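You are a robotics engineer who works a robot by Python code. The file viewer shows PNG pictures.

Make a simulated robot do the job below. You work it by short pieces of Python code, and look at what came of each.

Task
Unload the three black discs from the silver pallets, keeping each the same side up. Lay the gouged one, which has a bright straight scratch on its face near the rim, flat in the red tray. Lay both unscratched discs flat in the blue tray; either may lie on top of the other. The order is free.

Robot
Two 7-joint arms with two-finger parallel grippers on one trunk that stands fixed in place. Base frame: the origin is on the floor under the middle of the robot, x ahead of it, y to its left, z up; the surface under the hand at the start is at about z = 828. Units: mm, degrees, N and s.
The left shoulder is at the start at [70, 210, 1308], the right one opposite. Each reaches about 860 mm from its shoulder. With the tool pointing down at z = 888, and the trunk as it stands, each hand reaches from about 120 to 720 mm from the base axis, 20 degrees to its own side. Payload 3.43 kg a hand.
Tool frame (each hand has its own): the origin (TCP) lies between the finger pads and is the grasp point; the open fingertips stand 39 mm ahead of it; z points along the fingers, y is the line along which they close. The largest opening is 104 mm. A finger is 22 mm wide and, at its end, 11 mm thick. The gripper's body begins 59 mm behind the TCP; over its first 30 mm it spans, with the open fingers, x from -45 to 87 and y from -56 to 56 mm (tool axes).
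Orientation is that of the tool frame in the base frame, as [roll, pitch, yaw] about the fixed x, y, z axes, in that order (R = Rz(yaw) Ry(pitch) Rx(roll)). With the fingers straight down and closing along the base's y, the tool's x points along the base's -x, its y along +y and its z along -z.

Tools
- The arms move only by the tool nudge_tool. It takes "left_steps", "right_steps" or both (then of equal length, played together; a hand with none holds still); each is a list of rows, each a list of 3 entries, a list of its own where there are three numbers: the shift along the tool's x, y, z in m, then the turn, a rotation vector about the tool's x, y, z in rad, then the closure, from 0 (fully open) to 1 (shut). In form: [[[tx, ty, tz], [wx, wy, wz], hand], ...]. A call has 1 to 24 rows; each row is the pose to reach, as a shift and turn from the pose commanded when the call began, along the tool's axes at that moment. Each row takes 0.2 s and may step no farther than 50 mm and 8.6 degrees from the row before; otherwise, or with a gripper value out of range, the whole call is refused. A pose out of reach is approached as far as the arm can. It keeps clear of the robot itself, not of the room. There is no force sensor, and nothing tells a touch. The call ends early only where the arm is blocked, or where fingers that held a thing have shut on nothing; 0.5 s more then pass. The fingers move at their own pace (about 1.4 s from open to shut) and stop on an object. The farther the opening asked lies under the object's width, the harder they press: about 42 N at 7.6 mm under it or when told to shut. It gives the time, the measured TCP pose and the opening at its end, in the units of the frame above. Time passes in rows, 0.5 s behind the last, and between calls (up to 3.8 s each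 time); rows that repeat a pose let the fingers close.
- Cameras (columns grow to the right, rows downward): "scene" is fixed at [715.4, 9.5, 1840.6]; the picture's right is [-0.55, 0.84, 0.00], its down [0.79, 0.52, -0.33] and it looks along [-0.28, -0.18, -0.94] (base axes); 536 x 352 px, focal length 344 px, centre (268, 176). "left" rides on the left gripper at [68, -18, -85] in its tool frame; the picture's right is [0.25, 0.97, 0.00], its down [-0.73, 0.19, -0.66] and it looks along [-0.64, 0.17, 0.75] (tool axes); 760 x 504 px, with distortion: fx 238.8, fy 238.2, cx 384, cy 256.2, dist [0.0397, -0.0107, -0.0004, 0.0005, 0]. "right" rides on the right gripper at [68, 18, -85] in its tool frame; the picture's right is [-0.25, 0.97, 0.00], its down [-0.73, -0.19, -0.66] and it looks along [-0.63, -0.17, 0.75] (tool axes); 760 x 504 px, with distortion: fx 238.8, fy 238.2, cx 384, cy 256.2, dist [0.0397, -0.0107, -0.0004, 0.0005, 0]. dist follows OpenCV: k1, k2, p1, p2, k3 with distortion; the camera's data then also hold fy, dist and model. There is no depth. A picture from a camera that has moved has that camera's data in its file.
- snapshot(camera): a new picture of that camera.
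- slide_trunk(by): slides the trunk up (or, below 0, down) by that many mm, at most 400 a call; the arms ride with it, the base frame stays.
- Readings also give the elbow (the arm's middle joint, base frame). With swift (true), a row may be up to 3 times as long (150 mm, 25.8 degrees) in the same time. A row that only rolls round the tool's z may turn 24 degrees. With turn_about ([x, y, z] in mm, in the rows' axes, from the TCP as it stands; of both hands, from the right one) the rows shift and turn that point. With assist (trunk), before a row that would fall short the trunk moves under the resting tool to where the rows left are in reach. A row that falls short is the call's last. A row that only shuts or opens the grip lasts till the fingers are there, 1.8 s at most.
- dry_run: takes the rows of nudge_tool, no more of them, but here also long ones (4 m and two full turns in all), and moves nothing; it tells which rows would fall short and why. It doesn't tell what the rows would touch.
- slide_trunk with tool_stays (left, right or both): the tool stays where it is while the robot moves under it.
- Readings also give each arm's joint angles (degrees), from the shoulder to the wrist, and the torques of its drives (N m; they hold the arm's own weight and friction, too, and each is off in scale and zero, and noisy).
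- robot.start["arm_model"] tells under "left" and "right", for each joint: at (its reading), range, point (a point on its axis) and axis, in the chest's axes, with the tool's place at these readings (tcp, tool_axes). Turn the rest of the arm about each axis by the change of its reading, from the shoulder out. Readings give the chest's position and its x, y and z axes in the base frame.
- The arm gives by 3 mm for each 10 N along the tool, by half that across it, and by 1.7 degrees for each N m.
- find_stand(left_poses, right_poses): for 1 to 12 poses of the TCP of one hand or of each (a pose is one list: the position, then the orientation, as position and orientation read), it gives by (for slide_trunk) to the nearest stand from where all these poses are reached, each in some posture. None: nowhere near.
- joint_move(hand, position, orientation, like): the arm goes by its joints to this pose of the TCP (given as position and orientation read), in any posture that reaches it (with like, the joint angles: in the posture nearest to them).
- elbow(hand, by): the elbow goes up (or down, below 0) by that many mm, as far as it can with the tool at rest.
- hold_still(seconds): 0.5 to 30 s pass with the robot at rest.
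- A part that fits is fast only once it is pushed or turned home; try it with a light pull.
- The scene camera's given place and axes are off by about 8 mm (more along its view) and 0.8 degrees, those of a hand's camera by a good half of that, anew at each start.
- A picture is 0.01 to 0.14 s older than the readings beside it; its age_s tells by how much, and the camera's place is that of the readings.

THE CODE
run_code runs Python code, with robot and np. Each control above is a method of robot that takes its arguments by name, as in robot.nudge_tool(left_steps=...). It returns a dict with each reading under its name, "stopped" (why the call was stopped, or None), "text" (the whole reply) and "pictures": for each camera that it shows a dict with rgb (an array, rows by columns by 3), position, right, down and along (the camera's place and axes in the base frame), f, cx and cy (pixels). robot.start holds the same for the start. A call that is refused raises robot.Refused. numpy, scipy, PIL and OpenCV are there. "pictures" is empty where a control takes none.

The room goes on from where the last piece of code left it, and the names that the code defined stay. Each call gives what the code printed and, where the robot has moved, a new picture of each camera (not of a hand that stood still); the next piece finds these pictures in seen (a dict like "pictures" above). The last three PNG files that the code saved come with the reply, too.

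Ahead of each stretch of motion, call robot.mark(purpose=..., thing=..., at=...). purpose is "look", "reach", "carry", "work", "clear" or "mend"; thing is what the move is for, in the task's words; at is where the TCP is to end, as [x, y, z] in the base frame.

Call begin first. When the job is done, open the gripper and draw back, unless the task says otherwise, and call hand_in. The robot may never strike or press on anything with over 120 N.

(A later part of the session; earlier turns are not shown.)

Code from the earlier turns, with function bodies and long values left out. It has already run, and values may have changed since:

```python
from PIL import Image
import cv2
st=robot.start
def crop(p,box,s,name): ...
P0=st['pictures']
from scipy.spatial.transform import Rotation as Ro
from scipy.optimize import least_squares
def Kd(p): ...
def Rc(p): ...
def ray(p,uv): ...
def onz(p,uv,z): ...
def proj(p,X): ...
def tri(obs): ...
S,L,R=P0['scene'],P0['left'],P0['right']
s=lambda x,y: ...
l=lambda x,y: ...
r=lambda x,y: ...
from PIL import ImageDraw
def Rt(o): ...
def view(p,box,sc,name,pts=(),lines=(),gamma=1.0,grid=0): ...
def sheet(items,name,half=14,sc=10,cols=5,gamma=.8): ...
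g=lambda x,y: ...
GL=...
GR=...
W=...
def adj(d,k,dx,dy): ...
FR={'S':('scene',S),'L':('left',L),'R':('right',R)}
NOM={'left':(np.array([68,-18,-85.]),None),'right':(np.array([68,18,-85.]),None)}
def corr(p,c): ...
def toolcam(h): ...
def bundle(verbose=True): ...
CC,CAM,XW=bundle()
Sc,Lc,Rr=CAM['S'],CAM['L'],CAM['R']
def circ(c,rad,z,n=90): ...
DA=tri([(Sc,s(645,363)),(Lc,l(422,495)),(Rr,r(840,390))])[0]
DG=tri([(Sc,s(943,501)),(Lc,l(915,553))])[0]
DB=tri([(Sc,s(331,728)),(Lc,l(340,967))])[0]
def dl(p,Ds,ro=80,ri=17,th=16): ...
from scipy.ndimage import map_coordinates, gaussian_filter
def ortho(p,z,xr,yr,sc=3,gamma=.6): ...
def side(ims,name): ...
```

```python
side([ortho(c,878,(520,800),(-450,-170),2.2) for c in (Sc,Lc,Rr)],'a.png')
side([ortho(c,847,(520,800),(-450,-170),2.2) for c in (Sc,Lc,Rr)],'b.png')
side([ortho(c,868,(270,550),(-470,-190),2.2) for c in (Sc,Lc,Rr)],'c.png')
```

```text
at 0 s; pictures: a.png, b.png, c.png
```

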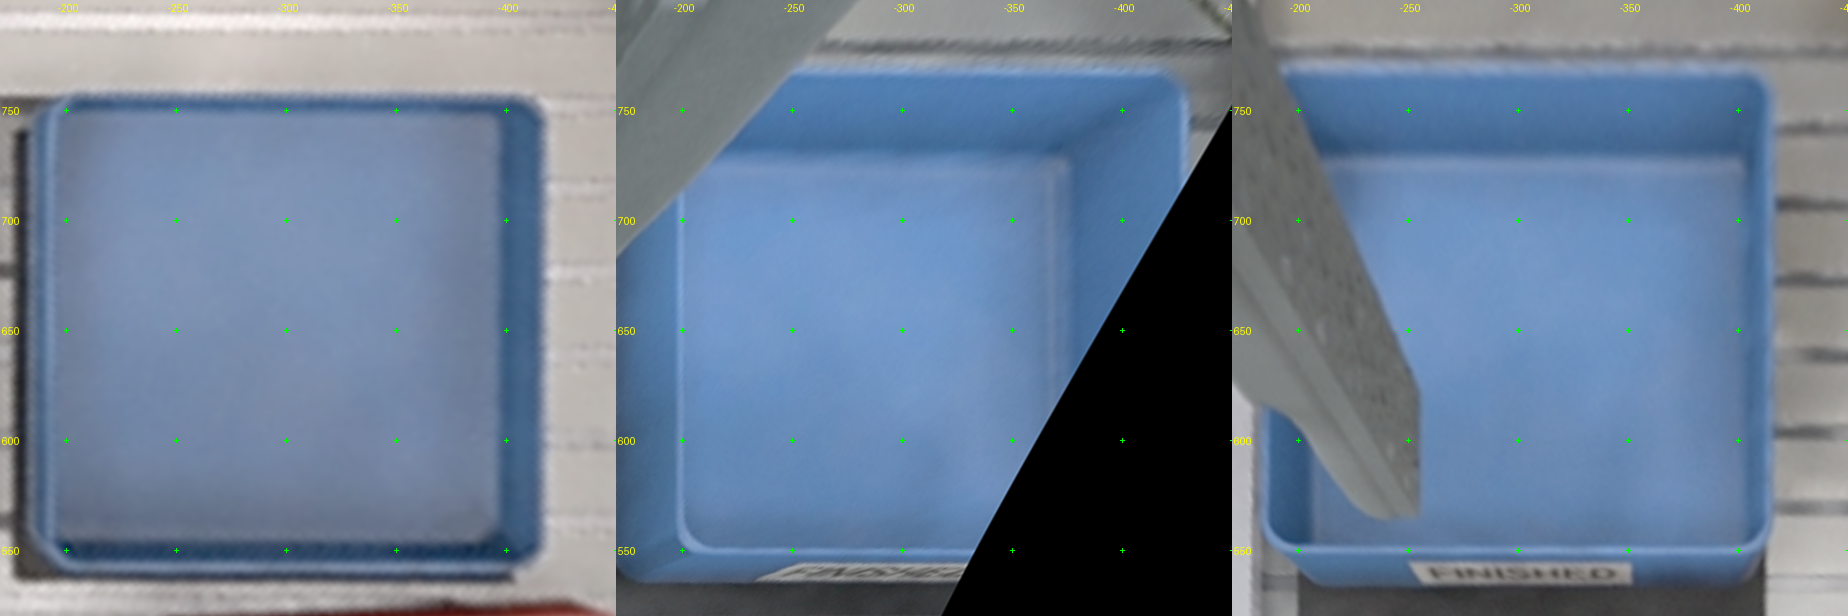

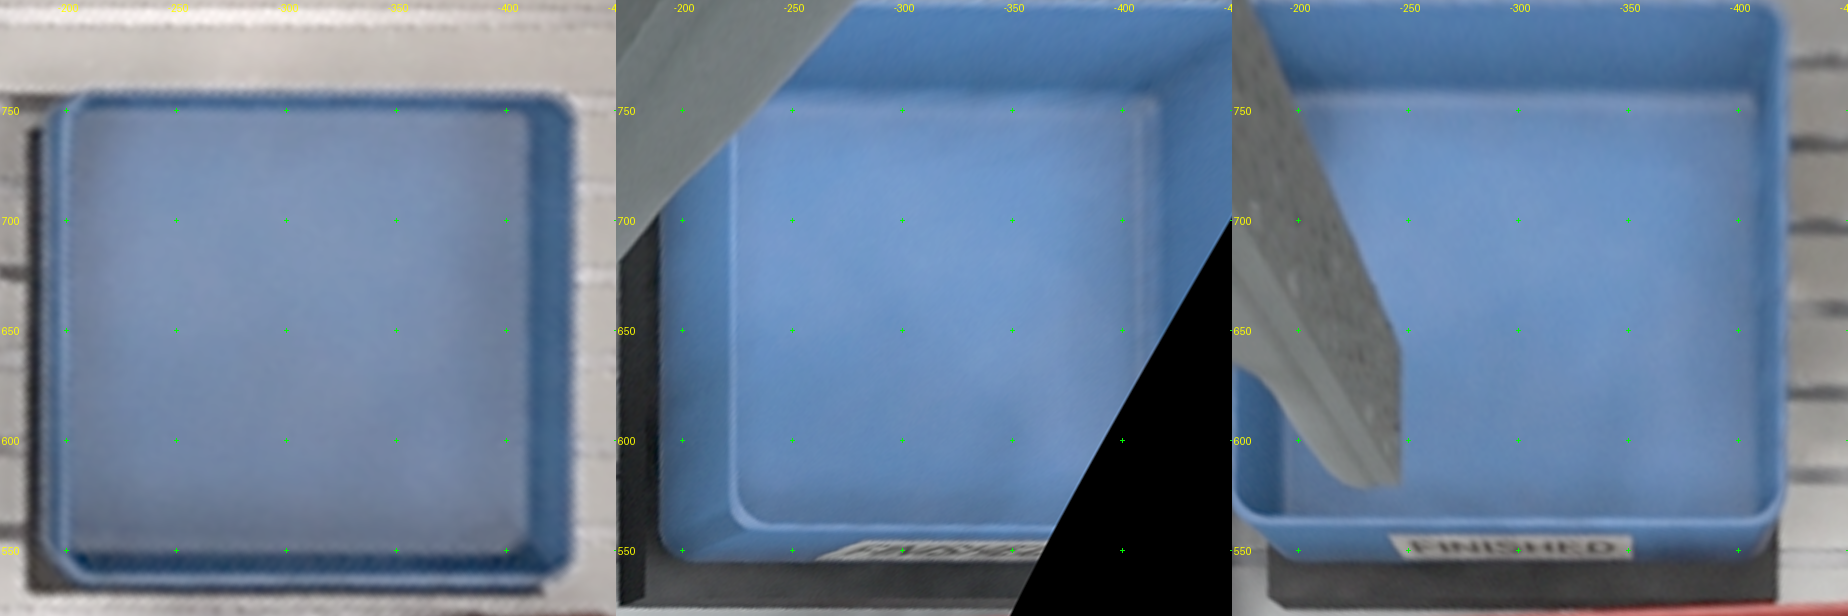

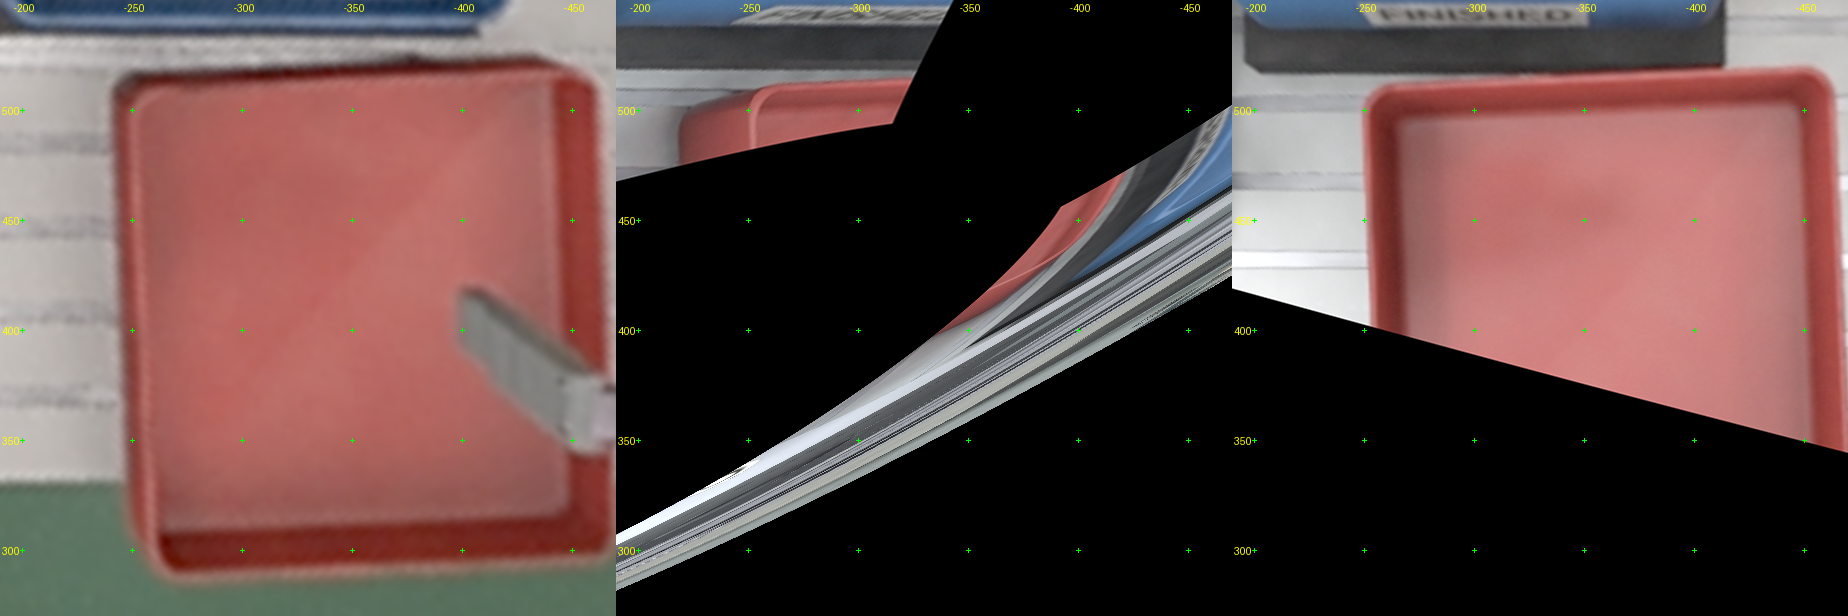

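```python
AM=st['arm_model']
def fk(h,q,dz=0):
    m=AM[h];Rm=np.eye(3);t=np.zeros(3);pts=[]
    for i in range(7):
        a=np.array(m['axis'][i]);a=a/np.linalg.norm(a);p=np.array(m['point'][i])
        pts.append(Rm@p+t)
        Ri=Ro.from_rotvec(a*np.radians(q[i]-m['at'][i])).as_matrix()
        t=t+Rm@(p-Ri@p);Rm=Rm@Ri
    Cx=np.array(st['chest axes']).T;c=np.array(st['chest position'])+[0,0,dz]
    return c+Cx@(Rm@m['tcp']+t),Cx@Rm@np.array(m['tool_axes']).T,[c+Cx@p for p in pts]
def ik(h,P,M,q0,dz=0):
    rg=np.array(AM[h]['range'])
    def f(q):
        p,m,_=fk(h,q,dz)
        return np.r_[p-P,np.degrees(Ro.from_matrix(m@M.T).as_rotvec())*3,(q-q0)*.003]
    so=least_squares(f,np.clip(q0,rg[:,0]+.1,rg[:,1]-.1),bounds=(rg[:,0],rg[:,1]))
    return so.x,np.linalg.norm(so.fun[:6])
DOWN=np.diag([-1.,1,-1])
def Rz(a):return Ro.from_euler('z',a,degrees=True).as_matrix()
def ori(yaw,tilt=0,az=0):
    # fingers lean by tilt towards azimuth az
    ax=np.array([np.sin(np.radians(az)),-np.cos(np.radians(az)),0])
    return Ro.from_rotvec(ax*np.radians(tilt)).as_matrix()@Rz(yaw)@DOWN
def eul(M):return list(Ro.from_matrix(M).as_euler('xyz',degrees=True))
q0=np.array(AM['right']['at'])
for tilt in(8,10,12,14,16):
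  for dz in(-120,-160,-200):
    az=12.5;M=ori(az+90,tilt,az);u=np.array([np.cos(np.radians(az)),np.sin(np.radians(az)),0])
    top=np.array([793.5,-52.6,895])-14.2*u
    P=top-M@np.array([0,-33.5,39-15])
    q,e=ik('right',P,M,q0,dz)
    print(tilt,dz,P.round(0),q.round(0),round(e,2))
  print(robot.find_stand(right_poses=[list(P)+eul(M)])['text'])
```

```text
8 -120 [744. -64. 914.] [-66. 147.  47.  94. -23.   4.  52.] 170.11
8 -160 [744. -64. 914.] [-66. 147.  51.  92. -27.   5.  51.] 156.44
8 -200 [744. -64. 914.] [-66. 147.  56.  90. -32.   7.  50.] 146.12
by: None
10 -120 [743. -64. 913.] [-66. 147.  46.  95. -22.   3.  51.] 167.53
10 -160 [743. -64. 913.] [-66. 147.  51.  93. -27.   4.  51.] 153.46
10 -200 [743. -64. 913.] [-66. 147.  56.  91. -31.   6.  50.] 142.76
by: None
12 -120 [743. -64. 912.] [-66. 147.  46.  95. -22.   2.  51.] 165.1
12 -160 [743. -64. 912.] [-66. 147.  50.  93. -26.   3.  51.] 150.61
12 -200 [743. -64. 912.] [-66. 147.  56.  91. -30.   5.  50.] 139.52
by: None
14 -120 [742. -64. 910.] [-66. 147.  46.  95. -21.   1.  51.] 162.81
14 -160 [742. -64. 910.] [-66. 147.  50.  94. -25.   2.  50.] 147.91
14 -200 [742. -64. 910.] [-66. 147.  55.  92. -30.   3.  50.] 136.4
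by: None
16 -120 [742. -64. 909.] [-66. 147.  45.  96. -20.  -0.  50.] 160.68
16 -160 [742. -64. 909.] [-66. 147.  50.  94. -24.   1.  50.] 145.34
16 -200 [742. -64. 909.] [-66. 147.  55.  92. -29.   2.  49.] 133.41
by: None
at 0 s; pictures: scene
```

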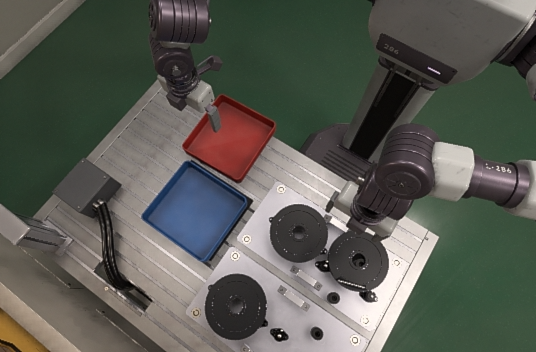

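```python
rng=np.random.default_rng(0)
def ikm(h,P,M,dz=0,n=8):
    rg=np.array(AM[h]['range']);o=[]
    for i in range(n):
        q0=rng.uniform(rg[:,0],rg[:,1]);q0[0]=rng.uniform(60,130);q0[1]=rng.uniform(-10,40)
        o.append(ik(h,P,M,q0,dz))
    o.sort(key=lambda a:a[1]);return o
for h in('left','right'):
  for q in([0,0,0,0,0,0,0],[90,0,0,2,0,0,0],[90,0,0,15,0,0,0]):
    p,m,pts=fk(h,np.array(q,float));print(h,q,p.round(),[x.round().tolist() for x in pts[1:]],np.linalg.norm(pts[5]-pts[1]).round(1));print(m.round(2).T.tolist())
for tilt in(12,16,20,25,30):
    dz=-160
    az=12.5;M=ori(az+90,tilt,az);u=np.array([np.cos(np.radians(az)),np.sin(np.radians(az)),0])
    top=np.array([793.5,-52.6,895])-14.2*u
    P=top-M@np.array([0,-33.5,39-15])
    o=ikm('right',P,M,dz,6)
    print(tilt,dz,P.round(0),[(q.round(0).tolist(),round(e,1)) for q,e in o[:4]])
    print(robot.find_stand(right_poses=[list(P)+eul(M)])['text'],robot.find_stand(right_poses=[list(P)+eul(M@Rz(180))])['text'])
```

```text
left [0, 0, 0, 0, 0, 0, 0] [ 71. 209. 455.] [[71.0, 209.0, 1308.0], [71.0, 209.0, 1202.0], [101.0, 209.0, 953.0], [71.0, 209.0, 730.0], [71.0, 209.0, 654.0], [71.0, 209.0, 599.0]] 654.0
[[-1.0, 0.0, 0.0], [0.0, 1.0, -0.0], [-0.0, 0.0, -1.0]]
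left [90, 0, 0, 2, 0, 0, 0] [ 925.  209. 1325.] [[71.0, 209.0, 1308.0], [178.0, 209.0, 1308.0], [426.0, 209.0, 1339.0], [650.0, 209.0, 1316.0], [726.0, 209.0, 1319.0], [781.0, 209.0, 1321.0]] 655.0
[[0.03, 0.0, -1.0], [0.0, 1.0, 0.0], [1.0, -0.0, 0.03]]
left [90, 0, 0, 15, 0, 0, 0] [ 915.  209. 1438.] [[71.0, 209.0, 1308.0], [178.0, 209.0, 1308.0], [426.0, 209.0, 1339.0], [650.0, 209.0, 1367.0], [723.0, 209.0, 1387.0], [776.0, 209.0, 1401.0]] 656.4
[[0.26, 0.0, -0.97], [0.0, 1.0, 0.0], [0.97, -0.0, 0.26]]
right [0, 0, 0, 0, 0, 0, 0] [  71. -210.  455.] [[71.0, -210.0, 1308.0], [71.0, -210.0, 1202.0], [101.0, -210.0, 953.0], [71.0, -210.0, 730.0], [71.0, -210.0, 654.0], [71.0, -210.0, 599.0]] 654.1
[[-1.0, 0.0, -0.0], [0.0, 1.0, 0.0], [0.0, 0.0, -1.0]]
right [90, 0, 0, 2, 0, 0, 0] [ 925. -210. 1326.] [[71.0, -210.0, 1308.0], [177.0, -210.0, 1308.0], [426.0, -210.0, 1339.0], [650.0, -210.0, 1316.0], [726.0, -210.0, 1319.0], [781.0, -210.0, 1321.0]] 655.1
[[0.03, -0.0, -1.0], [0.0, 1.0, -0.0], [1.0, -0.0, 0.03]]
right [90, 0, 0, 15, 0, 0, 0] [ 915. -210. 1438.] [[71.0, -210.0, 1308.0], [177.0, -210.0, 1308.0], [426.0, -210.0, 1339.0], [650.0, -210.0, 1367.0], [723.0, -210.0, 1387.0], [776.0, -210.0, 1401.0]] 656.5
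[[0.26, -0.0, -0.97], [0.0, 1.0, -0.0], [0.97, -0.0, 0.26]]
12 -160 [743. -64. 912.] [([86.0, -15.0, 6.0, 2.0, 28.0, -74.0, -116.0], np.float64(0.0)), ([97.0, -11.0, -147.0, 22.0, -49.0, 48.0, 44.0], np.float64(10.9)), ([97.0, -11.0, -147.0, 22.0, -49.0, 48.0, 44.0], np.float64(10.9)), ([97.0, -11.0, -147.0, 22.0, -49.0, 48.0, 44.0], np.float64(10.9))]
by: None by: None
16 -160 [742. -64. 909.] [([66.0, -11.0, -4.0, 41.0, -6.0, -92.0, -85.0], np.float64(0.0)), ([70.0, -8.0, -3.0, 35.0, -31.0, -89.0, -62.0], np.float64(0.0)), ([86.0, -17.0, 18.0, 2.0, 47.0, -64.0, -136.0], np.float64(0.0)), ([96.0, -12.0, -147.0, 21.0, -48.0, 46.0, 45.0], np.float64(0.6))]
by: None by: None
20 -160 [741. -64. 906.] [([102.0, -5.0, -144.0, 41.0, -40.0, 33.0, 54.0], np.float64(0.0)), ([103.0, -6.0, -147.0, 43.0, -36.0, 34.0, 58.0], np.float64(0.0)), ([95.0, -16.0, 125.0, 20.0, 61.0, 25.0, 152.0], np.float64(0.0)), ([88.0, -4.0, -147.0, 2.0, 84.0, 115.0, -172.0], np.float64(164.5))]
by: -200.0 by: -200.0
25 -160 [740. -64. 903.] [([80.0, 1.0, -47.0, 30.0, -70.0, -44.0, -6.0], np.float64(0.0)), ([91.0, 2.0, -91.0, 35.0, -66.0, -7.0, 19.0], np.float64(0.0)), ([84.0, 2.0, -61.0, 29.0, -71.0, -32.0, 1.0], np.float64(0.0)), ([106.0, -3.0, -147.0, 54.0, -31.0, 24.0, 63.0], np.float64(0.0))]
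by: -200.0 by: -200.0
30 -160 [740. -65. 899.] [([96.0, 7.0, -111.0, 53.0, -53.0, -1.0, 38.0], np.float64(0.0)), ([63.0, -23.0, 9.0, 48.0, 63.0, -70.0, -158.0], np.float64(0.0)), ([74.0, 6.0, -44.0, 44.0, -69.0, -49.0, -3.0], np.float64(0.0)), ([89.0, -23.0, 82.0, 25.0, 67.0, -14.0, 170.0], np.float64(16.5))]
by: -200.0 by: -200.0
at 0 s; pictures: scene
```

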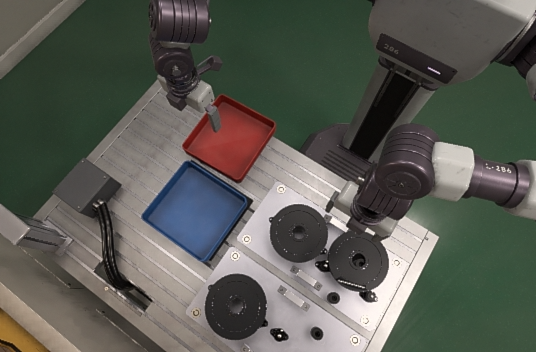

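```python
print('wall',onz(Sc,[(5,72),(60,15)],0).round(), onz(Rr,[(0,130),(210,305)],0).round())
def uvec(a):return np.array([np.cos(np.radians(a)),np.sin(np.radians(a)),0])
def gpose(c,yaw,depth=14,tilt=0):
    # c: centre of the disc's top face; -y finger in the bore, +y finger on the rim
    az=yaw-90;M=ori(yaw,tilt,az)
    w=65.5*np.cos(np.radians(tilt))+16.5*np.sin(np.radians(tilt))
    return np.array(c,float)-14.2*uvec(az)-M@np.array([0,-w/2,39-depth]),M
qn=np.array([115,20,-125,90,-60,20,90.])
for nm,(P,M) in dict(A=gpose((545,-18,895),75),blue=gpose((655,-306,869),45),B=gpose((793.5,-52.6,895),102.5,12,17.5),blue2=gpose((648,-299,886),45,12,17.5),G=gpose((520.5,154,895),110),red=gpose((404,-360,853),45)).items():
    q,e=ik('right',P,M,qn,-170);print(nm,P.round(),q.round(),round(e,2),fk('right',q,-170)[2][3].round())
P1=np.array([520,-110,1185.]);M1=ori(55)
for like in([135,35,-145,100,-55,30,100],[125,25,-135,100,-65,25,100],[115,20,-120,100,-75,20,100]):
    q1,e=ik('right',P1,M1,np.array(like,float));print(q1.round(),e)
    for t in np.linspace(0,1,7):
        p,m,pts=fk('right',q0+(q1-q0)*t);print('   ',p.round(),pts[3].round(),m[:,2].round(2))
CMD={h:(np.array(st[h+'_position'],float),Rt(st[h+'_orientation'])) for h in('left','right')}
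def rel(h,P,M,c):
    p0,m0=CMD[h]
    return [list(map(float,m0.T@(np.array(P)-p0)/1000)),list(map(float,Ro.from_matrix(m0.T@M).as_rotvec())),float(c)]
print(robot.dry_run(left_steps=[rel('left',(430,420,1160),ori(45),0)])['text'])
```

```text
wall [[  551. -2135.     0.]
 [   29. -2168.     0.]] [[  246. -2130.     0.]
 [ 1578. -2118.     0.]]
A [500.  -6. 920.] [ 114.    3. -117.   93.  -63.   23.  104.] 0.0 [ 402. -204. 1271.]
blue [ 622. -273.  894.] [ 109.   22. -134.   65.  -63.   31.   88.] 0.0 [ 396. -323. 1229.]
B [740. -64. 911.] [ 103.   -8. -147.   36.  -41.   41.   53.] 0.0 [ 418. -145. 1189.]
blue2 [ 609. -260.  902.] [ 113.   23. -132.   86.  -64.    7.  105.] 0.0 [ 386. -330. 1252.]
G [476. 138. 920.] [ 116.  -20. -120.   75.  -57.   33.   78.] 0.0 [ 371.  -66. 1267.]
red [ 371. -327.  878.] [ 125.   58. -136.  131.  -67.    4.  112.] 0.0 [ 253. -500. 1238.]
[ 132.   13. -131.   97.  -56.   37.  115.] 8.369543905504177e-05
    [ 474. -365. 1133.] [ 267. -446. 1489.] [ 0.  0. -1.]
    [ 410. -484. 1140.] [ 134. -530. 1452.] [ 0.16  0.18 -0.97]
    [ 395. -450. 1068.] [  92. -565. 1334.] [ 0.25  0.5  -0.83]
    [ 443. -305. 1036.] [ 168. -546. 1239.] [ 0.14  0.77 -0.62]
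    [ 474. -148. 1069.] [ 297. -480. 1250.] [-0.13  0.79 -0.6 ]
    [ 480.  -73. 1111.] [ 377. -381. 1371.] [-0.25  0.51 -0.83]
    [ 520. -110. 1185.] [ 346. -267. 1528.] [-0.  0. -1.]
[ 128.   15. -123.   96.  -65.   34.  112.] 5.486985585552132e-05
    [ 474. -365. 1133.] [ 267. -446. 1489.] [ 0.  0. -1.]
    [ 410. -486. 1143.] [ 137. -528. 1454.] [ 0.15  0.16 -0.98]
    [ 390. -461. 1072.] [  92. -564. 1339.] [ 0.24  0.47 -0.85]
    [ 436. -327. 1034.] [ 161. -548. 1242.] [ 0.15  0.73 -0.67]
    [ 474. -174. 1063.] [ 287. -486. 1245.] [-0.1   0.76 -0.64]
    [ 486.  -91. 1110.] [ 374. -391. 1355.] [-0.22  0.5  -0.84]
    [ 520. -110. 1185.] [ 357. -280. 1509.] [-0.  0. -1.]
[ 122.   18. -112.   93.  -77.   29.  108.] 4.406804738099515e-05
    [ 474. -365. 1133.] [ 267. -446. 1489.] [ 0.  0. -1.]
    [ 411. -489. 1146.] [ 140. -527. 1455.] [ 0.14  0.13 -0.98]
    [ 385. -476. 1077.] [  92. -564. 1345.] [ 0.22  0.41 -0.88]
    [ 427. -356. 1032.] [ 153. -551. 1246.] [ 0.14  0.67 -0.73]
    [ 473. -208. 1055.] [ 275. -493. 1237.] [-0.07  0.72 -0.69]
    [ 492. -114. 1108.] [ 370. -402. 1332.] [-0.2   0.48 -0.86]
    [ 520. -110. 1185.] [ 372. -292. 1481.] [-0.  0. -1.]
left hand would fall short: row 1 (row 1: joint 5, 7 at its end (1 is at the shoulder); short by 332.0 mm and 42.0 degrees; another posture of the arm reaches the last pose; with assist the robot looks for a place from which the rows are in reach)
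at 0 s; pictures: scene
```

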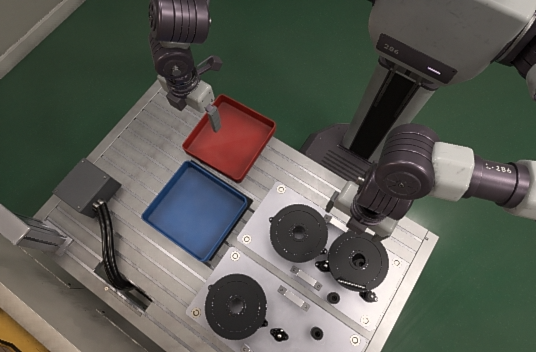

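```python
for P,M in(((430,420,1140),ori(0)),((430,420,1140),ori(15)),((440,440,1160),ori(0,15,20)),((430,420,1131),ori(-10))):
    print(P,robot.dry_run(left_steps=[rel('left',P,M,0)])['text'])
```

```text
(430, 420, 1140) every row is in reach
(430, 420, 1140) every row is in reach
(440, 440, 1160) every row is in reach
(430, 420, 1131) every row is in reach
at 0 s; pictures: scene
```

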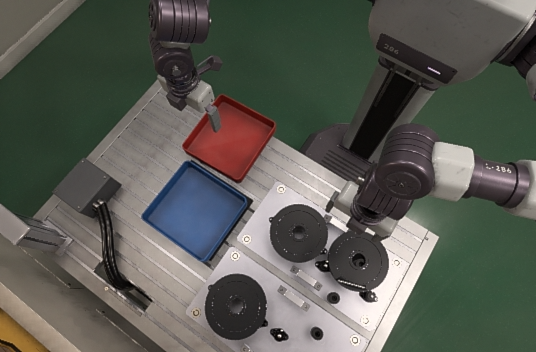

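```python
from scipy.spatial.transform import Slerp
def ease(n):
    v=np.minimum(1,np.minimum(np.arange(1,n+1)/2.5,np.arange(n,0,-1)/3.0));return np.cumsum(v)/v.sum()
def line(h,P,M,c,n,start=None,c0=None):
    p0,m0=start or CMD[h];sl=Slerp([0,1],Ro.from_matrix([m0,M]))
    return [(p0+(np.array(P)-p0)*t,sl(min(t,1)).as_matrix(),c if c0 is None else c0+(c-c0)*t) for t in ease(n)]
LOG=[]
def show(o,h='right'):
    print('stopped',o['stopped'],'t',o['time'])
    for k in('position','orientation','gripper_width','joint angles','joint torques','elbow'):print(' ',k,o[h+'_'+k])
    print('  chest',o['chest position'],'err',(np.array(o[h+'_position'])-CMD[h][0]).round(1),np.degrees(Ro.from_matrix(Rt(o[h+'_orientation'])@CMD[h][1].T).as_rotvec()).round(2))
    LOG.append(o)
def play(h,poses,**kw):
    o=robot.nudge_tool(**{h+'_steps':[rel(h,*p) for p in poses]},**kw)
    CMD[h]=(np.array(poses[-1][0],float),poses[-1][1]);show(o,h)
    if o['stopped']:print(o['text'])
    return o
robot.mark(purpose='clear',thing='left hand out of the way of the black discs',at=[430,420,1140])
o=play('left',line('left',(430,420,1140),ori(10),0,10))
if not o['stopped'] and o['left_position'][1]>400:
    P1=np.array([500,-25,1185.]);M1=ori(70)
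    q1,e=ik('right',P1,M1,np.array([125,10,-125,95,-62,35,105.]));print(q1.round(),e)
    robot.mark(purpose='reach',thing='unscratched black disc on the near pallet',at=list(P1))
    try:
        o=robot.joint_move(hand='right',position=list(P1),orientation=eul(M1),like=list(q1))
        CMD['right']=(P1,M1);show(o);print(o['text'])
    except robot.Refused as ex:print('refused',ex)
```

```text
stopped None t 3.2
  position [428.7, 420.1, 1138.2]
  orientation [-179.8, -0.1, -170.1]
  gripper_width 103.9
  joint angles [136.8, 61.9, -134.2, 108.1, -82.3, 18.8, 139.3]
  joint torques [13.61, -13.47, 9.36, -1.83, 0.1, 0.11, 0.02]
  elbow [212.6, 513.2, 1428.6]
  chest [4.7, -0.6, 1308.3] err [-1.3  0.1 -1.8] [-0.21  0.06 -0.1 ]
[ 128.    5. -120.   94.  -61.   36.  108.] 1.645288177681369e-05
stopped None t 9.8
  position [500.0, -25.3, 1184.8]
  orientation [-179.9, -0.2, -110.1]
  gripper_width 104.1
  joint angles [127.1, 6.4, -117.6, 95.0, -64.0, 34.4, 107.7]
  joint torques [20.46, 3.3, 6.1, -3.99, 0.02, 0.02, 0.18]
  elbow [360.7, -222.1, 1512.4]
  chest [4.3, 2.0, 1308.9] err [ 0.  -0.3 -0.2] [-0.22 -0.03 -0.1 ]
time: 9.8
left_position: [428.8, 420.9, 1139.2]
left_orientation: [-179.7, -0.1, -170.1]
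left_gripper_width: 103.9
left_joint angles: [136.9, 61.9, -134.1, 108.4, -82.4, 18.8, 139.5]
left_joint torques: [13.54, -13.26, 8.89, -2.1, 0.04, -0.05, 0.01]
left_elbow: [209.5, 513.5, 1430.7]
right_position: [500.0, -25.3, 1184.8]
right_orientation: [-179.9, -0.2, -110.1]
right_gripper_width: 104.1
right_joint angles: [127.1, 6.4, -117.6, 95.0, -64.0, 34.4, 107.7]
right_joint torques: [20.46, 3.3, 6.1, -3.99, 0.02, 0.02, 0.18]
right_elbow: [360.7, -222.1, 1512.4]
trunk travel left (down, up): [-803.0, 137.0]
chest position: [4.3, 2.0, 1308.9]
chest axes: [[1.0, 0.0, -0.0038], [0.0, 1.0, -0.0018], [0.0038, 0.0018, 1.0]]
at 10 s; pictures: scene, right, left
```

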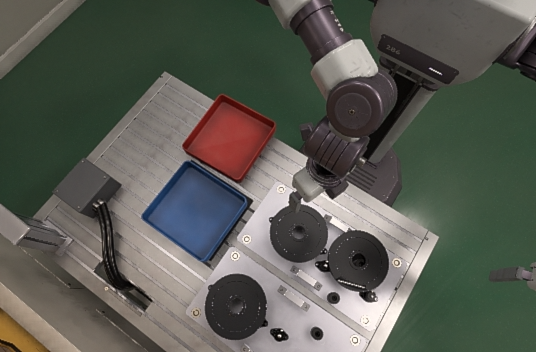

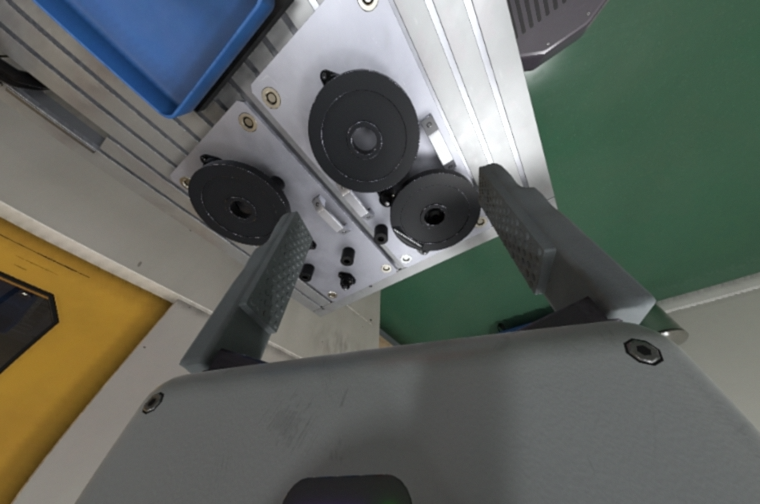

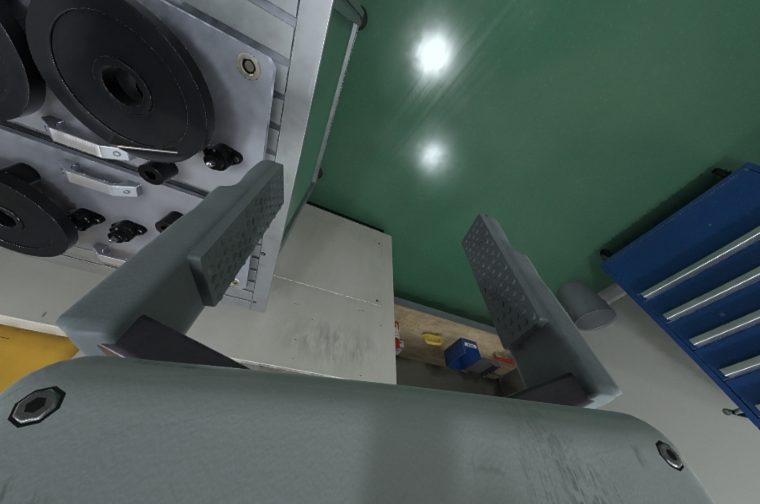

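```python
R1,L1,S1=seen['right'],seen['left'],seen['scene']
R1c,L1c=corr(R1,CC['right']),corr(L1,CC['left'])
kR=['b1','b2','b3','b4','b5','b6','h1','h4','h5','h6','post','post2'];kL=['b4','h4','h6','post2','pin']
sheet([(R1,proj(R1c,XW[k]),k) for k in kR]+[(L1,proj(L1c,XW[k]),'L'+k) for k in kL],'a.png')
DA=np.array([545,-18,895.]);DG=np.array([520.5,154,895]);DB=np.array([793.5,-52.6,895])
view(R1c,(170,50,500,270),5.5,'b.png',lines=dl(R1c,[DA,DG,DB],80,18,17),gamma=.6)
view(L1c,(0,0,260,270),5,'c.png',lines=dl(L1c,[DG],80,18,17),gamma=.6)
```

```text
at 10 s; pictures: a.png, b.png, c.png
```

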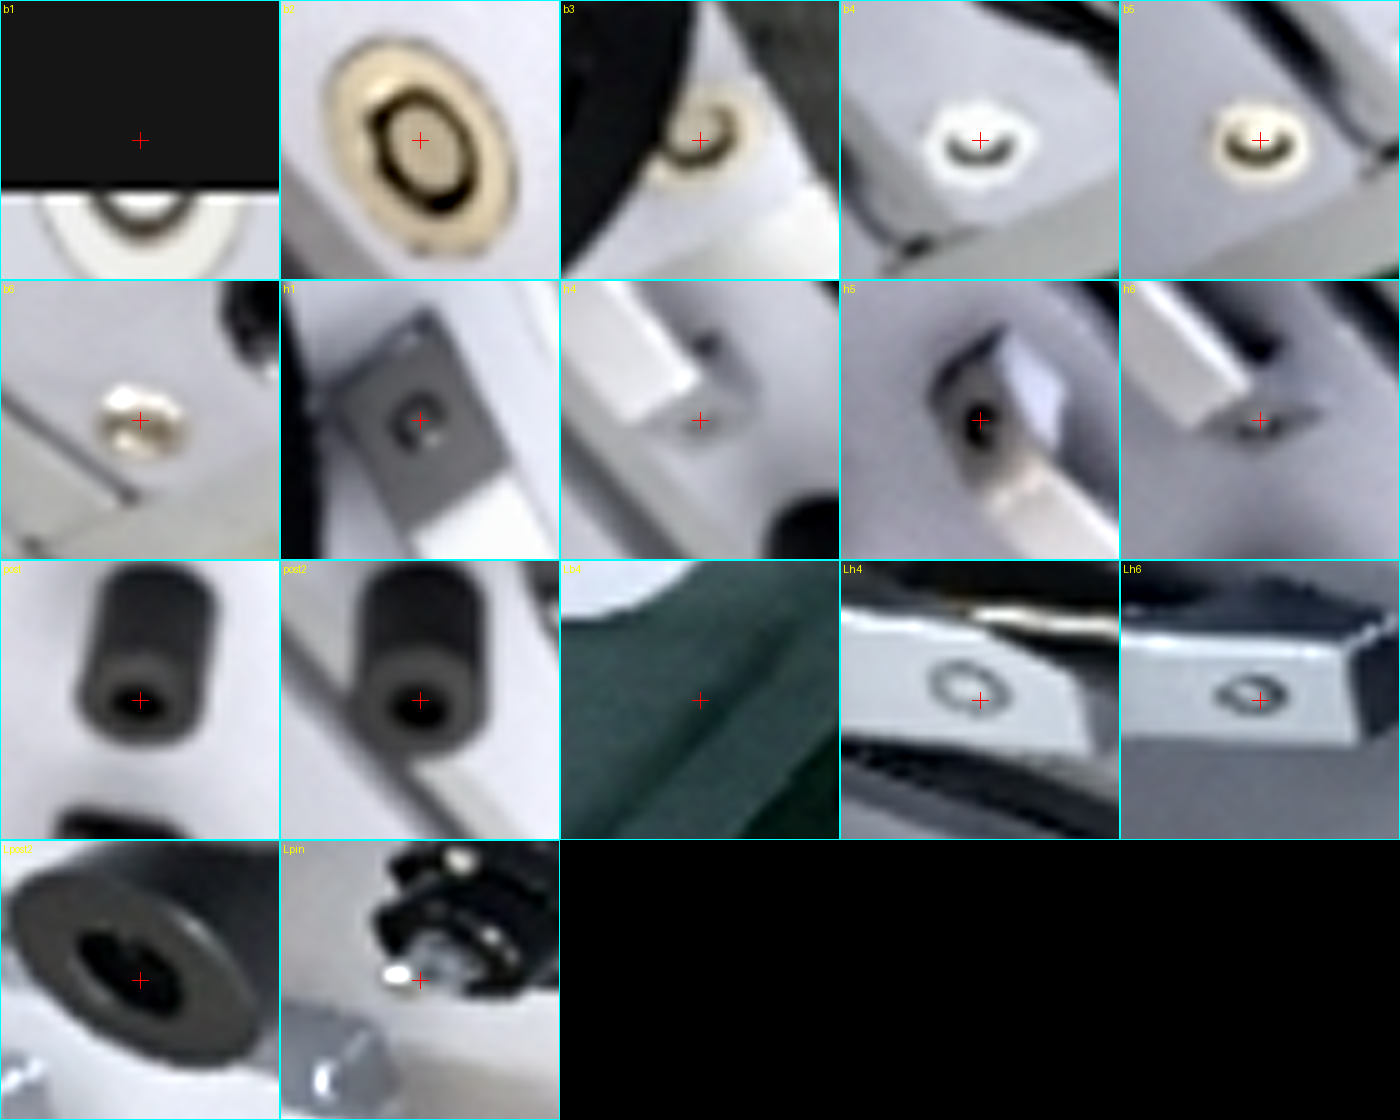

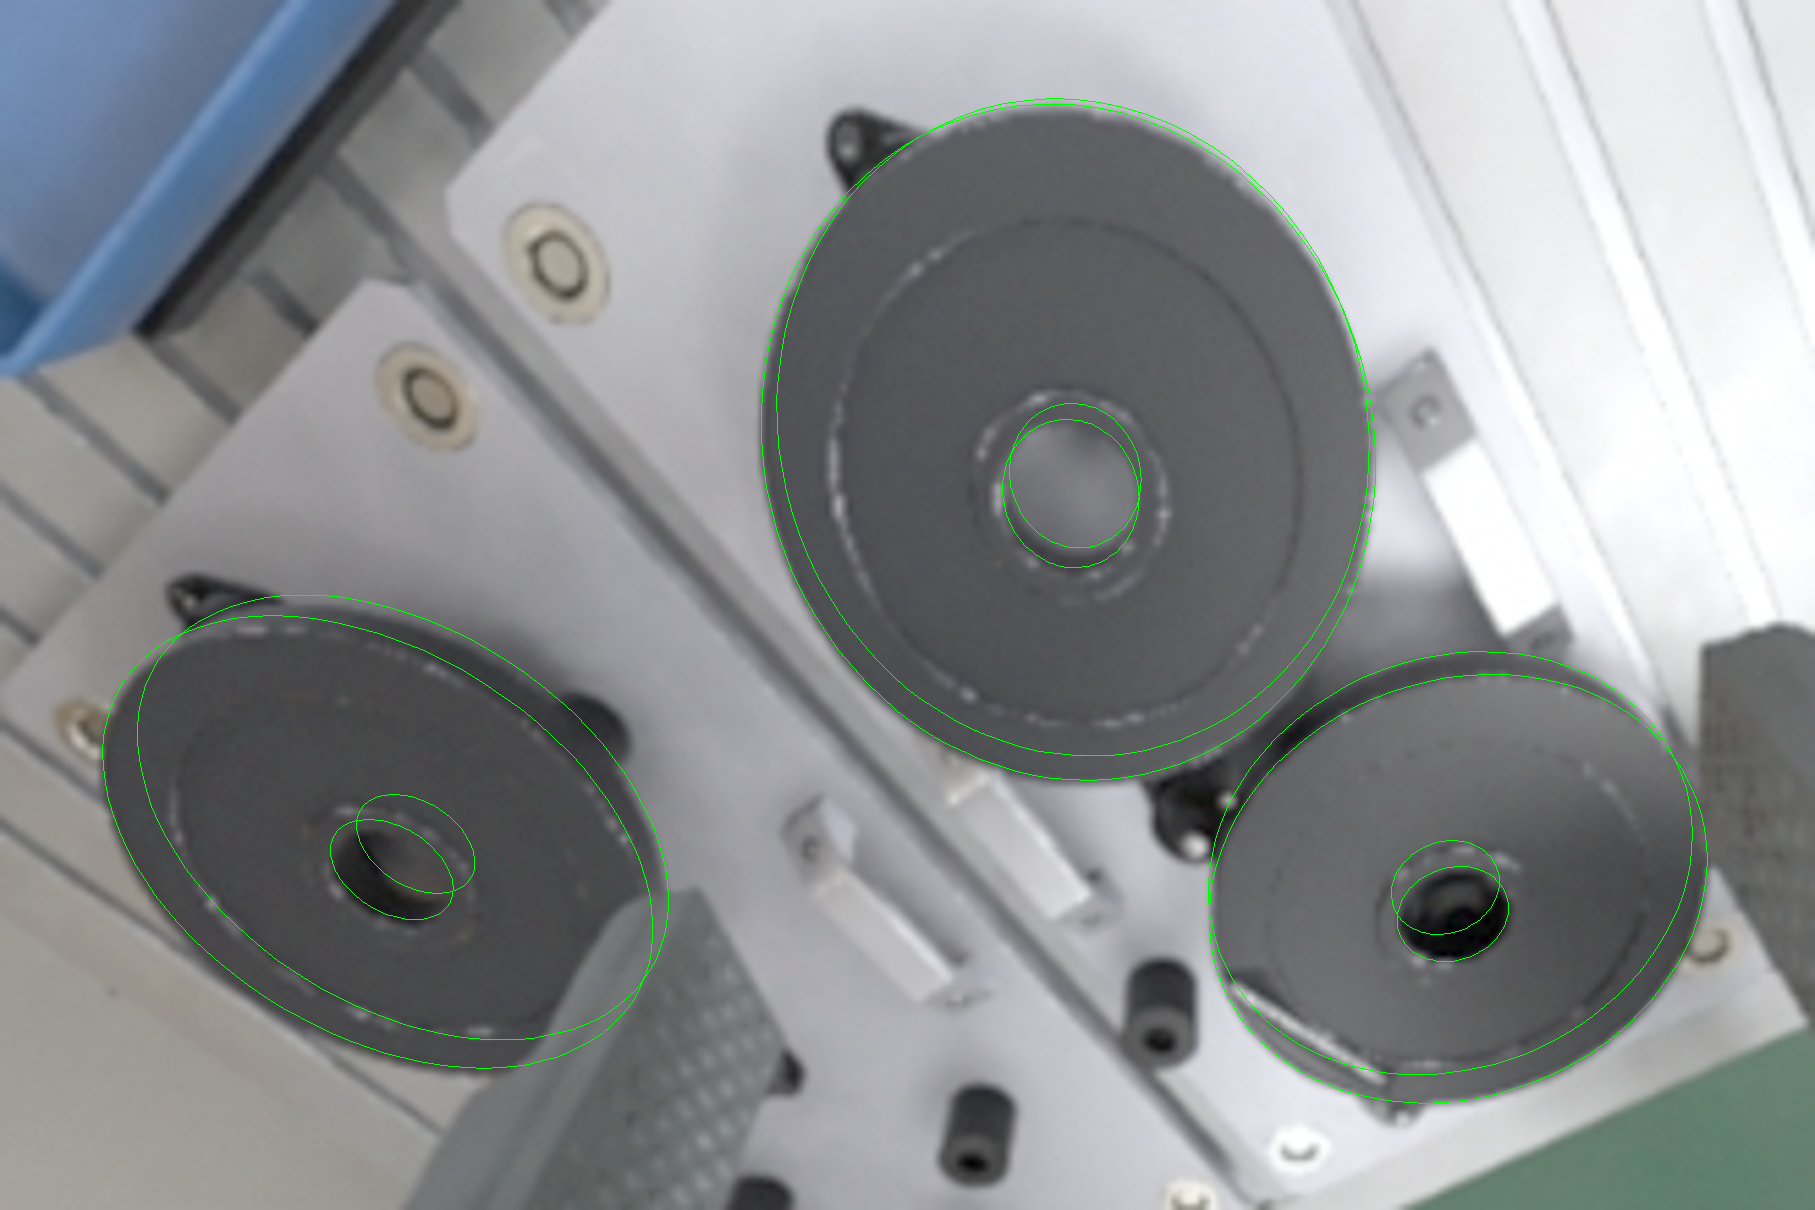

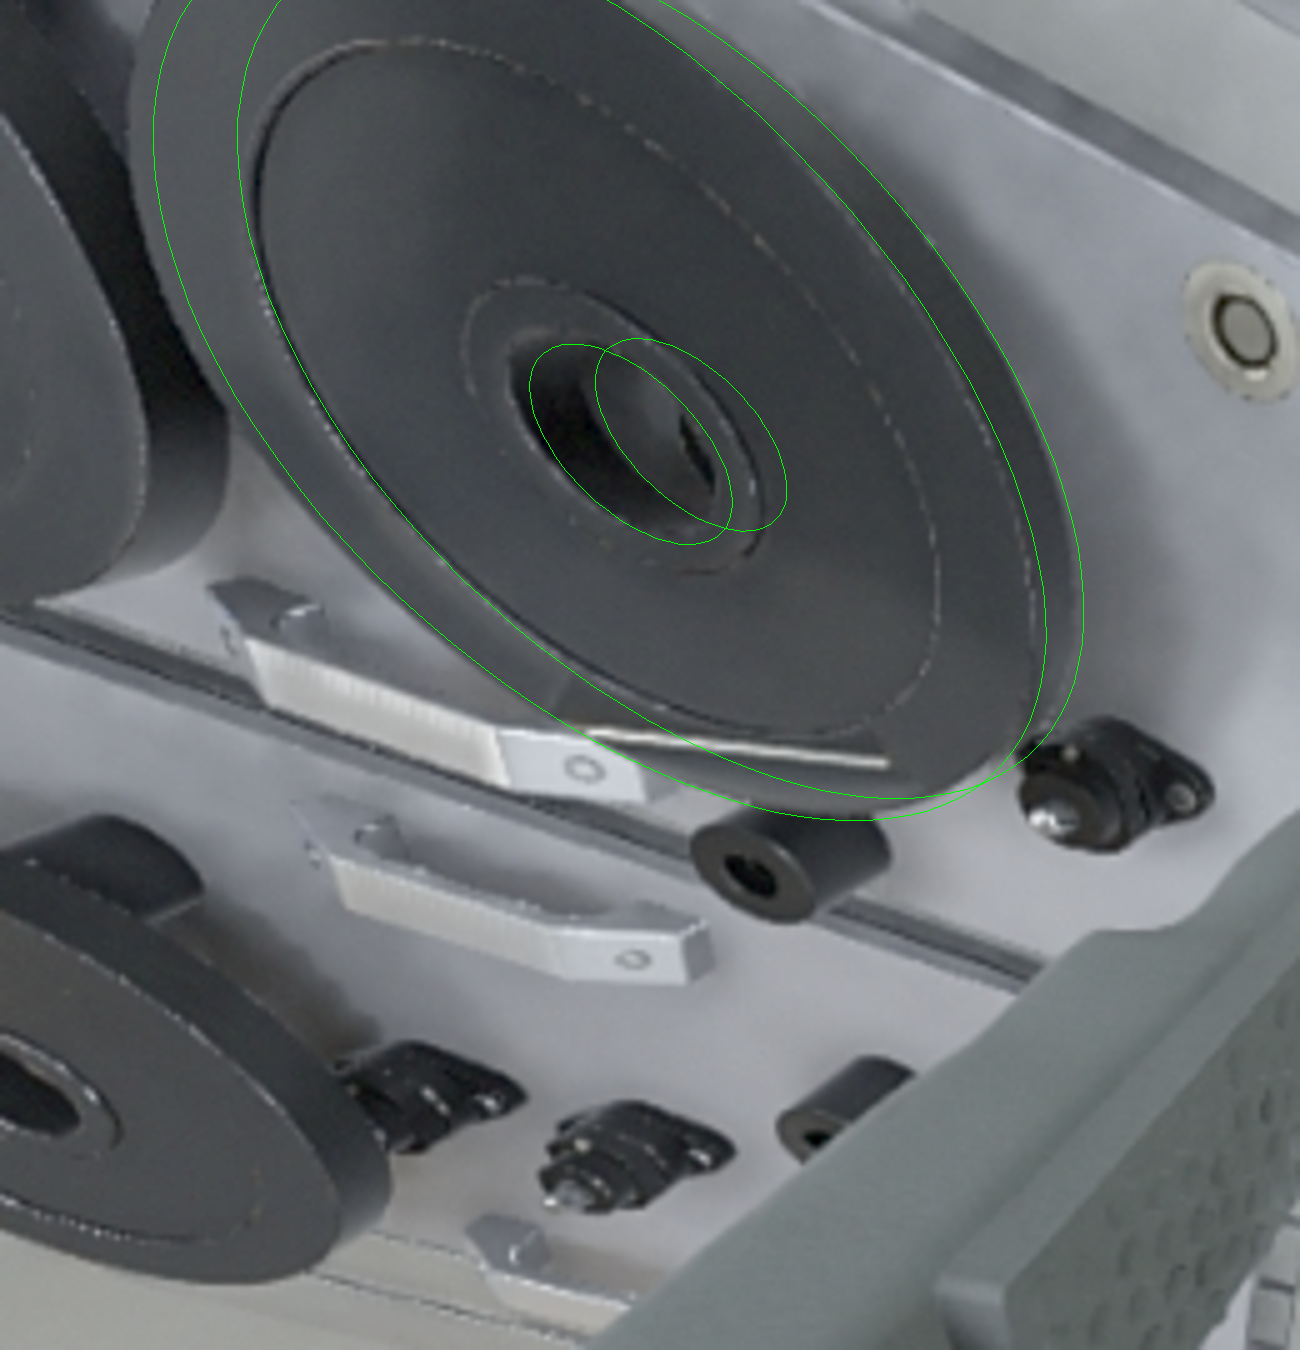

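```python
FR['R1']=('right',R1);FR['L1']=('left',L1)
for k,d in dict(b2=(.3,.9),b3=(-.1,-.4),b4=(-.1,.3),b5=(-.2,.3),b6=(0,.3),h1=(-.3,.2),h5=(0,0),h6=(-.1,.3),post=(0,.2),post2=(-.2,.4)).items():W[k]['R1']=tuple(proj(R1c,XW[k])+d)
for k,d in dict(h4=(-1,-1.1),h6=(-.8,-.5),post2=(-.8,-.9)).items():W[k]['L1']=tuple(proj(L1c,XW[k])+d)
W['b3']['L1']=(1243/5-.5,331/5-.5)
print(proj(L1c,XW['b3']),W['b3']['L1'])
W['b7']={'S':s(325,479),'R1':(170+429/5.5-.5,50+396/5.5-.5)}
W.pop('pin')
CC,CAM,XW=bundle()
def gray(p):return np.asarray(p['rgb']).astype(float).mean(2)
def sil_obs(p,D,Rd,th,w=5,thr=35):
    G=gray(p);n=180
    top=proj(p,circ(D,Rd,D[2],n))[:-1];bot=proj(p,circ(D,Rd,D[2]-th,n))[:-1]
    out=[]
    for i in range(n):
        t=top[(i+1)%n]-top[i-1];nn=np.array([t[1],-t[0]]);nn/=np.linalg.norm(nn)
        if nn@(top[i]-proj(p,D))<0:nn=-nn
        isb=nn@(bot[i]-top[i])>0;c=bot[i] if isb else top[i]
        if not(w+3<c[0]<G.shape[1]-w-3 and w+3<c[1]<G.shape[0]-w-3):continue
        ss=np.arange(-w-2,w+2.01,.1);v=map_coordinates(G,[c[1]+ss*nn[1],c[0]+ss*nn[0]],order=1)
        dv=v[20:]-v[:-20];j=np.argmax(dv)+10
        if j<20 or j>len(ss)-21:continue
        lo,hi=v[j-20],v[j+20]
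        if hi-lo<thr or lo>110 or abs(v[0]-lo)>15:continue
        seg=v[j-20:j+21];mid=((lo**1.6+hi**1.6)/2)**(1/1.6);k=np.argmax(seg>mid)
        out.append((2*np.pi*i/n,isb,c+ss[j-20+k]*nn,nn))
    return out
def fitdisc(cams,D,Rd=80,th=17,fix=False):
    x=np.r_[D,Rd,th]
    for it in range(3):
        obs=[(p,sil_obs(p,x[:3],x[3],x[4],5 if it==0 else 2)) for p in cams]
        def f(y):
            o=[]
            for p,ob in obs:
                if not ob:continue
                a=np.array([b[0] for b in ob]);ib=np.array([b[1] for b in ob])
                X=np.c_[y[0]+y[3]*np.cos(a),y[1]+y[3]*np.sin(a),y[2]-ib*y[4]]
                o+=list(((proj(p,X)-np.array([b[2] for b in ob]))*np.array([b[3] for b in ob])).sum(1))
            return np.r_[o,(y[3]-Rd)*(100 if fix else .01),(y[4]-th)*(100 if fix else .1)]
        so=least_squares(f,x,loss='soft_l1',f_scale=.4);x=so.x
    print(x.round(1),[len(ob) for p,ob in obs],'rms',np.median(abs(so.fun)).round(2));return x
xa=fitdisc([CAM[k] for k in('S','L','R','R1')],DA)
xg=fitdisc([CAM[k] for k in('S','L','L1','R1')],DG)
xb=fitdisc([CAM[k] for k in('S','L','L1','R','R1')],DB)
```

```text
[250.42824056  68.71117548] (248.1, 65.7)
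left t+- [-0.6  0.3]
left t-- [ 0.1 -0.7]
left t++ [ 0.  -0.4]
left t-+ [-0.1  0.8]
left b+- [-0.   1.3]
left b-- [ 0.7 -0.1]
left b++ [ 0.5 -2.4]
left b-+ [-0.   0.2]
left s- [-0.1 -0.1]
left s+ [-0.3  0.2]
right t+- [ 0.2 -0.2]
right t-- [0.3 0.3]
right t++ [ 0.3 -0.2]
right t-+ [ 0.2 -0.7]
right b+- [-0.4 -0.4]
right b-- [0.4 0.3]
right b++ [0.4 1.4]
right b-+ [-0.6 -0.5]
right s- [-0.2  0.6]
right s+ [-0.2 -0.6]
b1 [ 455.2 -132.7  843.7] [('S', array([0.3, 0.4])), ('L', array([-0.1, -0.3])), ('R', array([0.1, 0.3]))]
b2 [ 634.8 -133.3  843.8] [('S', array([0. , 0.1])), ('L', array([ 0.2, -0. ])), ('R', array([ 0., -0.])), ('R1', array([-0.1, -0.2]))]
b3 [454.9 253.3 843.9] [('S', array([-0. , -0.1])), ('L', array([-0.3, -0.5])), ('R1', array([0. , 0.3])), ('L1', array([0.1, 0.3]))]
b4 [635.4 253.  843.8] [('S', array([ 0. , -0.2])), ('L', array([0. , 0.2])), ('R1', array([ 0. , -0.1]))]
b5 [692.2 252.6 843.8] [('S', array([-0.1, -0.1])), ('L', array([0. , 0.2])), ('R1', array([ 0.1, -0. ]))]
b6 [871.1 250.9 843.8] [('L', array([-0. ,  0.1])), ('R', array([-0. , -0.1])), ('R1', array([0.1, 0. ]))]
h1 [458.2  25.9 863. ] [('S', array([-0.2, -0.3])), ('L', array([0.1, 0. ])), ('R1', array([-0.,  0.]))]
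h4 [632.4 102.1 861.6] [('S', array([-0.1,  0. ])), ('L', array([ 0.1, -0. ])), ('L1', array([-0., -0.]))]
h5 [695.2  24.8 861.9] [('S', array([-0. ,  0.3])), ('L', array([-0.4, -0.1])), ('R', array([ 0. , -0.2])), ('R1', array([0. , 0.3]))]
h6 [695.5 101.9 861.3] [('S', array([-0.1,  0.1])), ('L', array([0.1, 0.2])), ('R1', array([-0.,  0.])), ('L1', array([-0. , -0.2]))]
mat [ 529.6 -184.4  844.7] [('S', array([-0. , -0.5])), ('L', array([0.1, 0.1])), ('R', array([-0., -0.]))]
ts1 [342.8 295.1 833. ] [('S', array([ 0., -0.])), ('L', array([-0.,  0.]))]
post [733.6 158.8 877.8] [('S', array([-0., -0.])), ('L', array([0., 0.])), ('R1', array([-0., -0.]))]
post2 [635.7 150.4 877.5] [('S', array([0.1, 0.1])), ('L', array([0. , 0.1])), ('R1', array([ 0.1, -0.2])), ('L1', array([-0., -0.]))]
b7 [ 691.5 -133.8  843.8] [('S', array([0.2, 0.2])), ('R1', array([-0.1, -0.1]))]
[ -2.52   3.71   4.54  -0.31  -0.73  -0.55   0.57  -1.75   9.29   0.1
   0.1   -0.12  -0.41   1.1   -0.38   0.14  -0.29  -0.25  10.54  10.37
 -28.63  24.17  45.96 -66.66]
sd [3.98 4.44 2.7  0.26 0.23 0.15 0.27 0.38 0.37 0.15 0.12 0.08 0.26 0.38
 0.38 0.13 0.11 0.09] [0.89 0.7  1.08 1.1  0.72 1.09]
[545.  -18.  898.1  79.7  20.4] [158, 122, 39, 138] rms 0.1
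[519.4 153.5 897.6  79.9  18.8] [107, 107, 30, 93] rms 0.1
[794.2 -51.6 897.3  79.7  18.8] [171, 90, 49, 45, 105] rms 0.11
at 10 s; pictures: none, as the robot has not moved
```

```python
DA=np.array([545,-18,897.6]);DG=np.array([519.4,153.5,897.6]);DB=np.array([794.2,-51.6,897.6])
def gpose(c,yaw,depth=16,tilt=0):
    az=yaw-90;M=ori(yaw,tilt,az)
    w=65.7*np.cos(np.radians(tilt))+19*np.sin(np.radians(tilt))
    return np.array(c,float)-14.2*uvec(az)-M@np.array([0,-w/2,39-depth]),M
PA,MA=gpose(DA,72)
hov=PA+[0,0,36];print(PA,hov)
robot.mark(purpose='reach',thing='unscratched black disc on the near pallet',at=list(PA))
z0=o['chest position'][2]
o=robot.slide_trunk(by=-190)
CMD['right']=(CMD['right'][0]+[0,0,-190],CMD['right'][1]);CMD['left']=(CMD['left'][0]+[0,0,-190],CMD['left'][1])
show(o)
R2=robot.snapshot(camera='right')['pictures']['right']
cl=lambda w:1-w/104
o=play('right',line('right',hov,MA,cl(82),4))
```

```text
[500.25279091  -3.46075041 920.6       ] [500.25279091  -3.46075041 956.6       ]
stopped None t 12.8
  position [500.0, -25.3, 995.6]
  orientation [-179.9, -0.2, -110.1]
  gripper_width 104.1
  joint angles [127.1, 6.3, -117.6, 94.8, -64.1, 34.6, 107.6]
  joint torques [19.48, 2.45, 5.51, -4.53, 0.11, -0.04, 0.11]
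  elbow [363.5, -222.6, 1322.4]
  chest [4.9, 1.7, 1117.4] err [ 0.  -0.3  0.6] [-0.22 -0.03 -0.1 ]
stopped None t 14.0
  position [500.6, -2.5, 956.6]
  orientation [179.9, -0.4, -108.3]
  gripper_width 82.0
  joint angles [122.4, 3.0, -117.7, 93.4, -62.6, 30.7, 108.2]
  joint torques [20.48, 3.55, 6.19, -3.73, 0.1, -0.03, 0.16]
  elbow [376.2, -201.7, 1297.0]
  chest [5.2, 1.9, 1117.4] err [0.3 1.  0. ] [-0.35  0.22 -0.3 ]
at 14 s; pictures: scene, right, left
```

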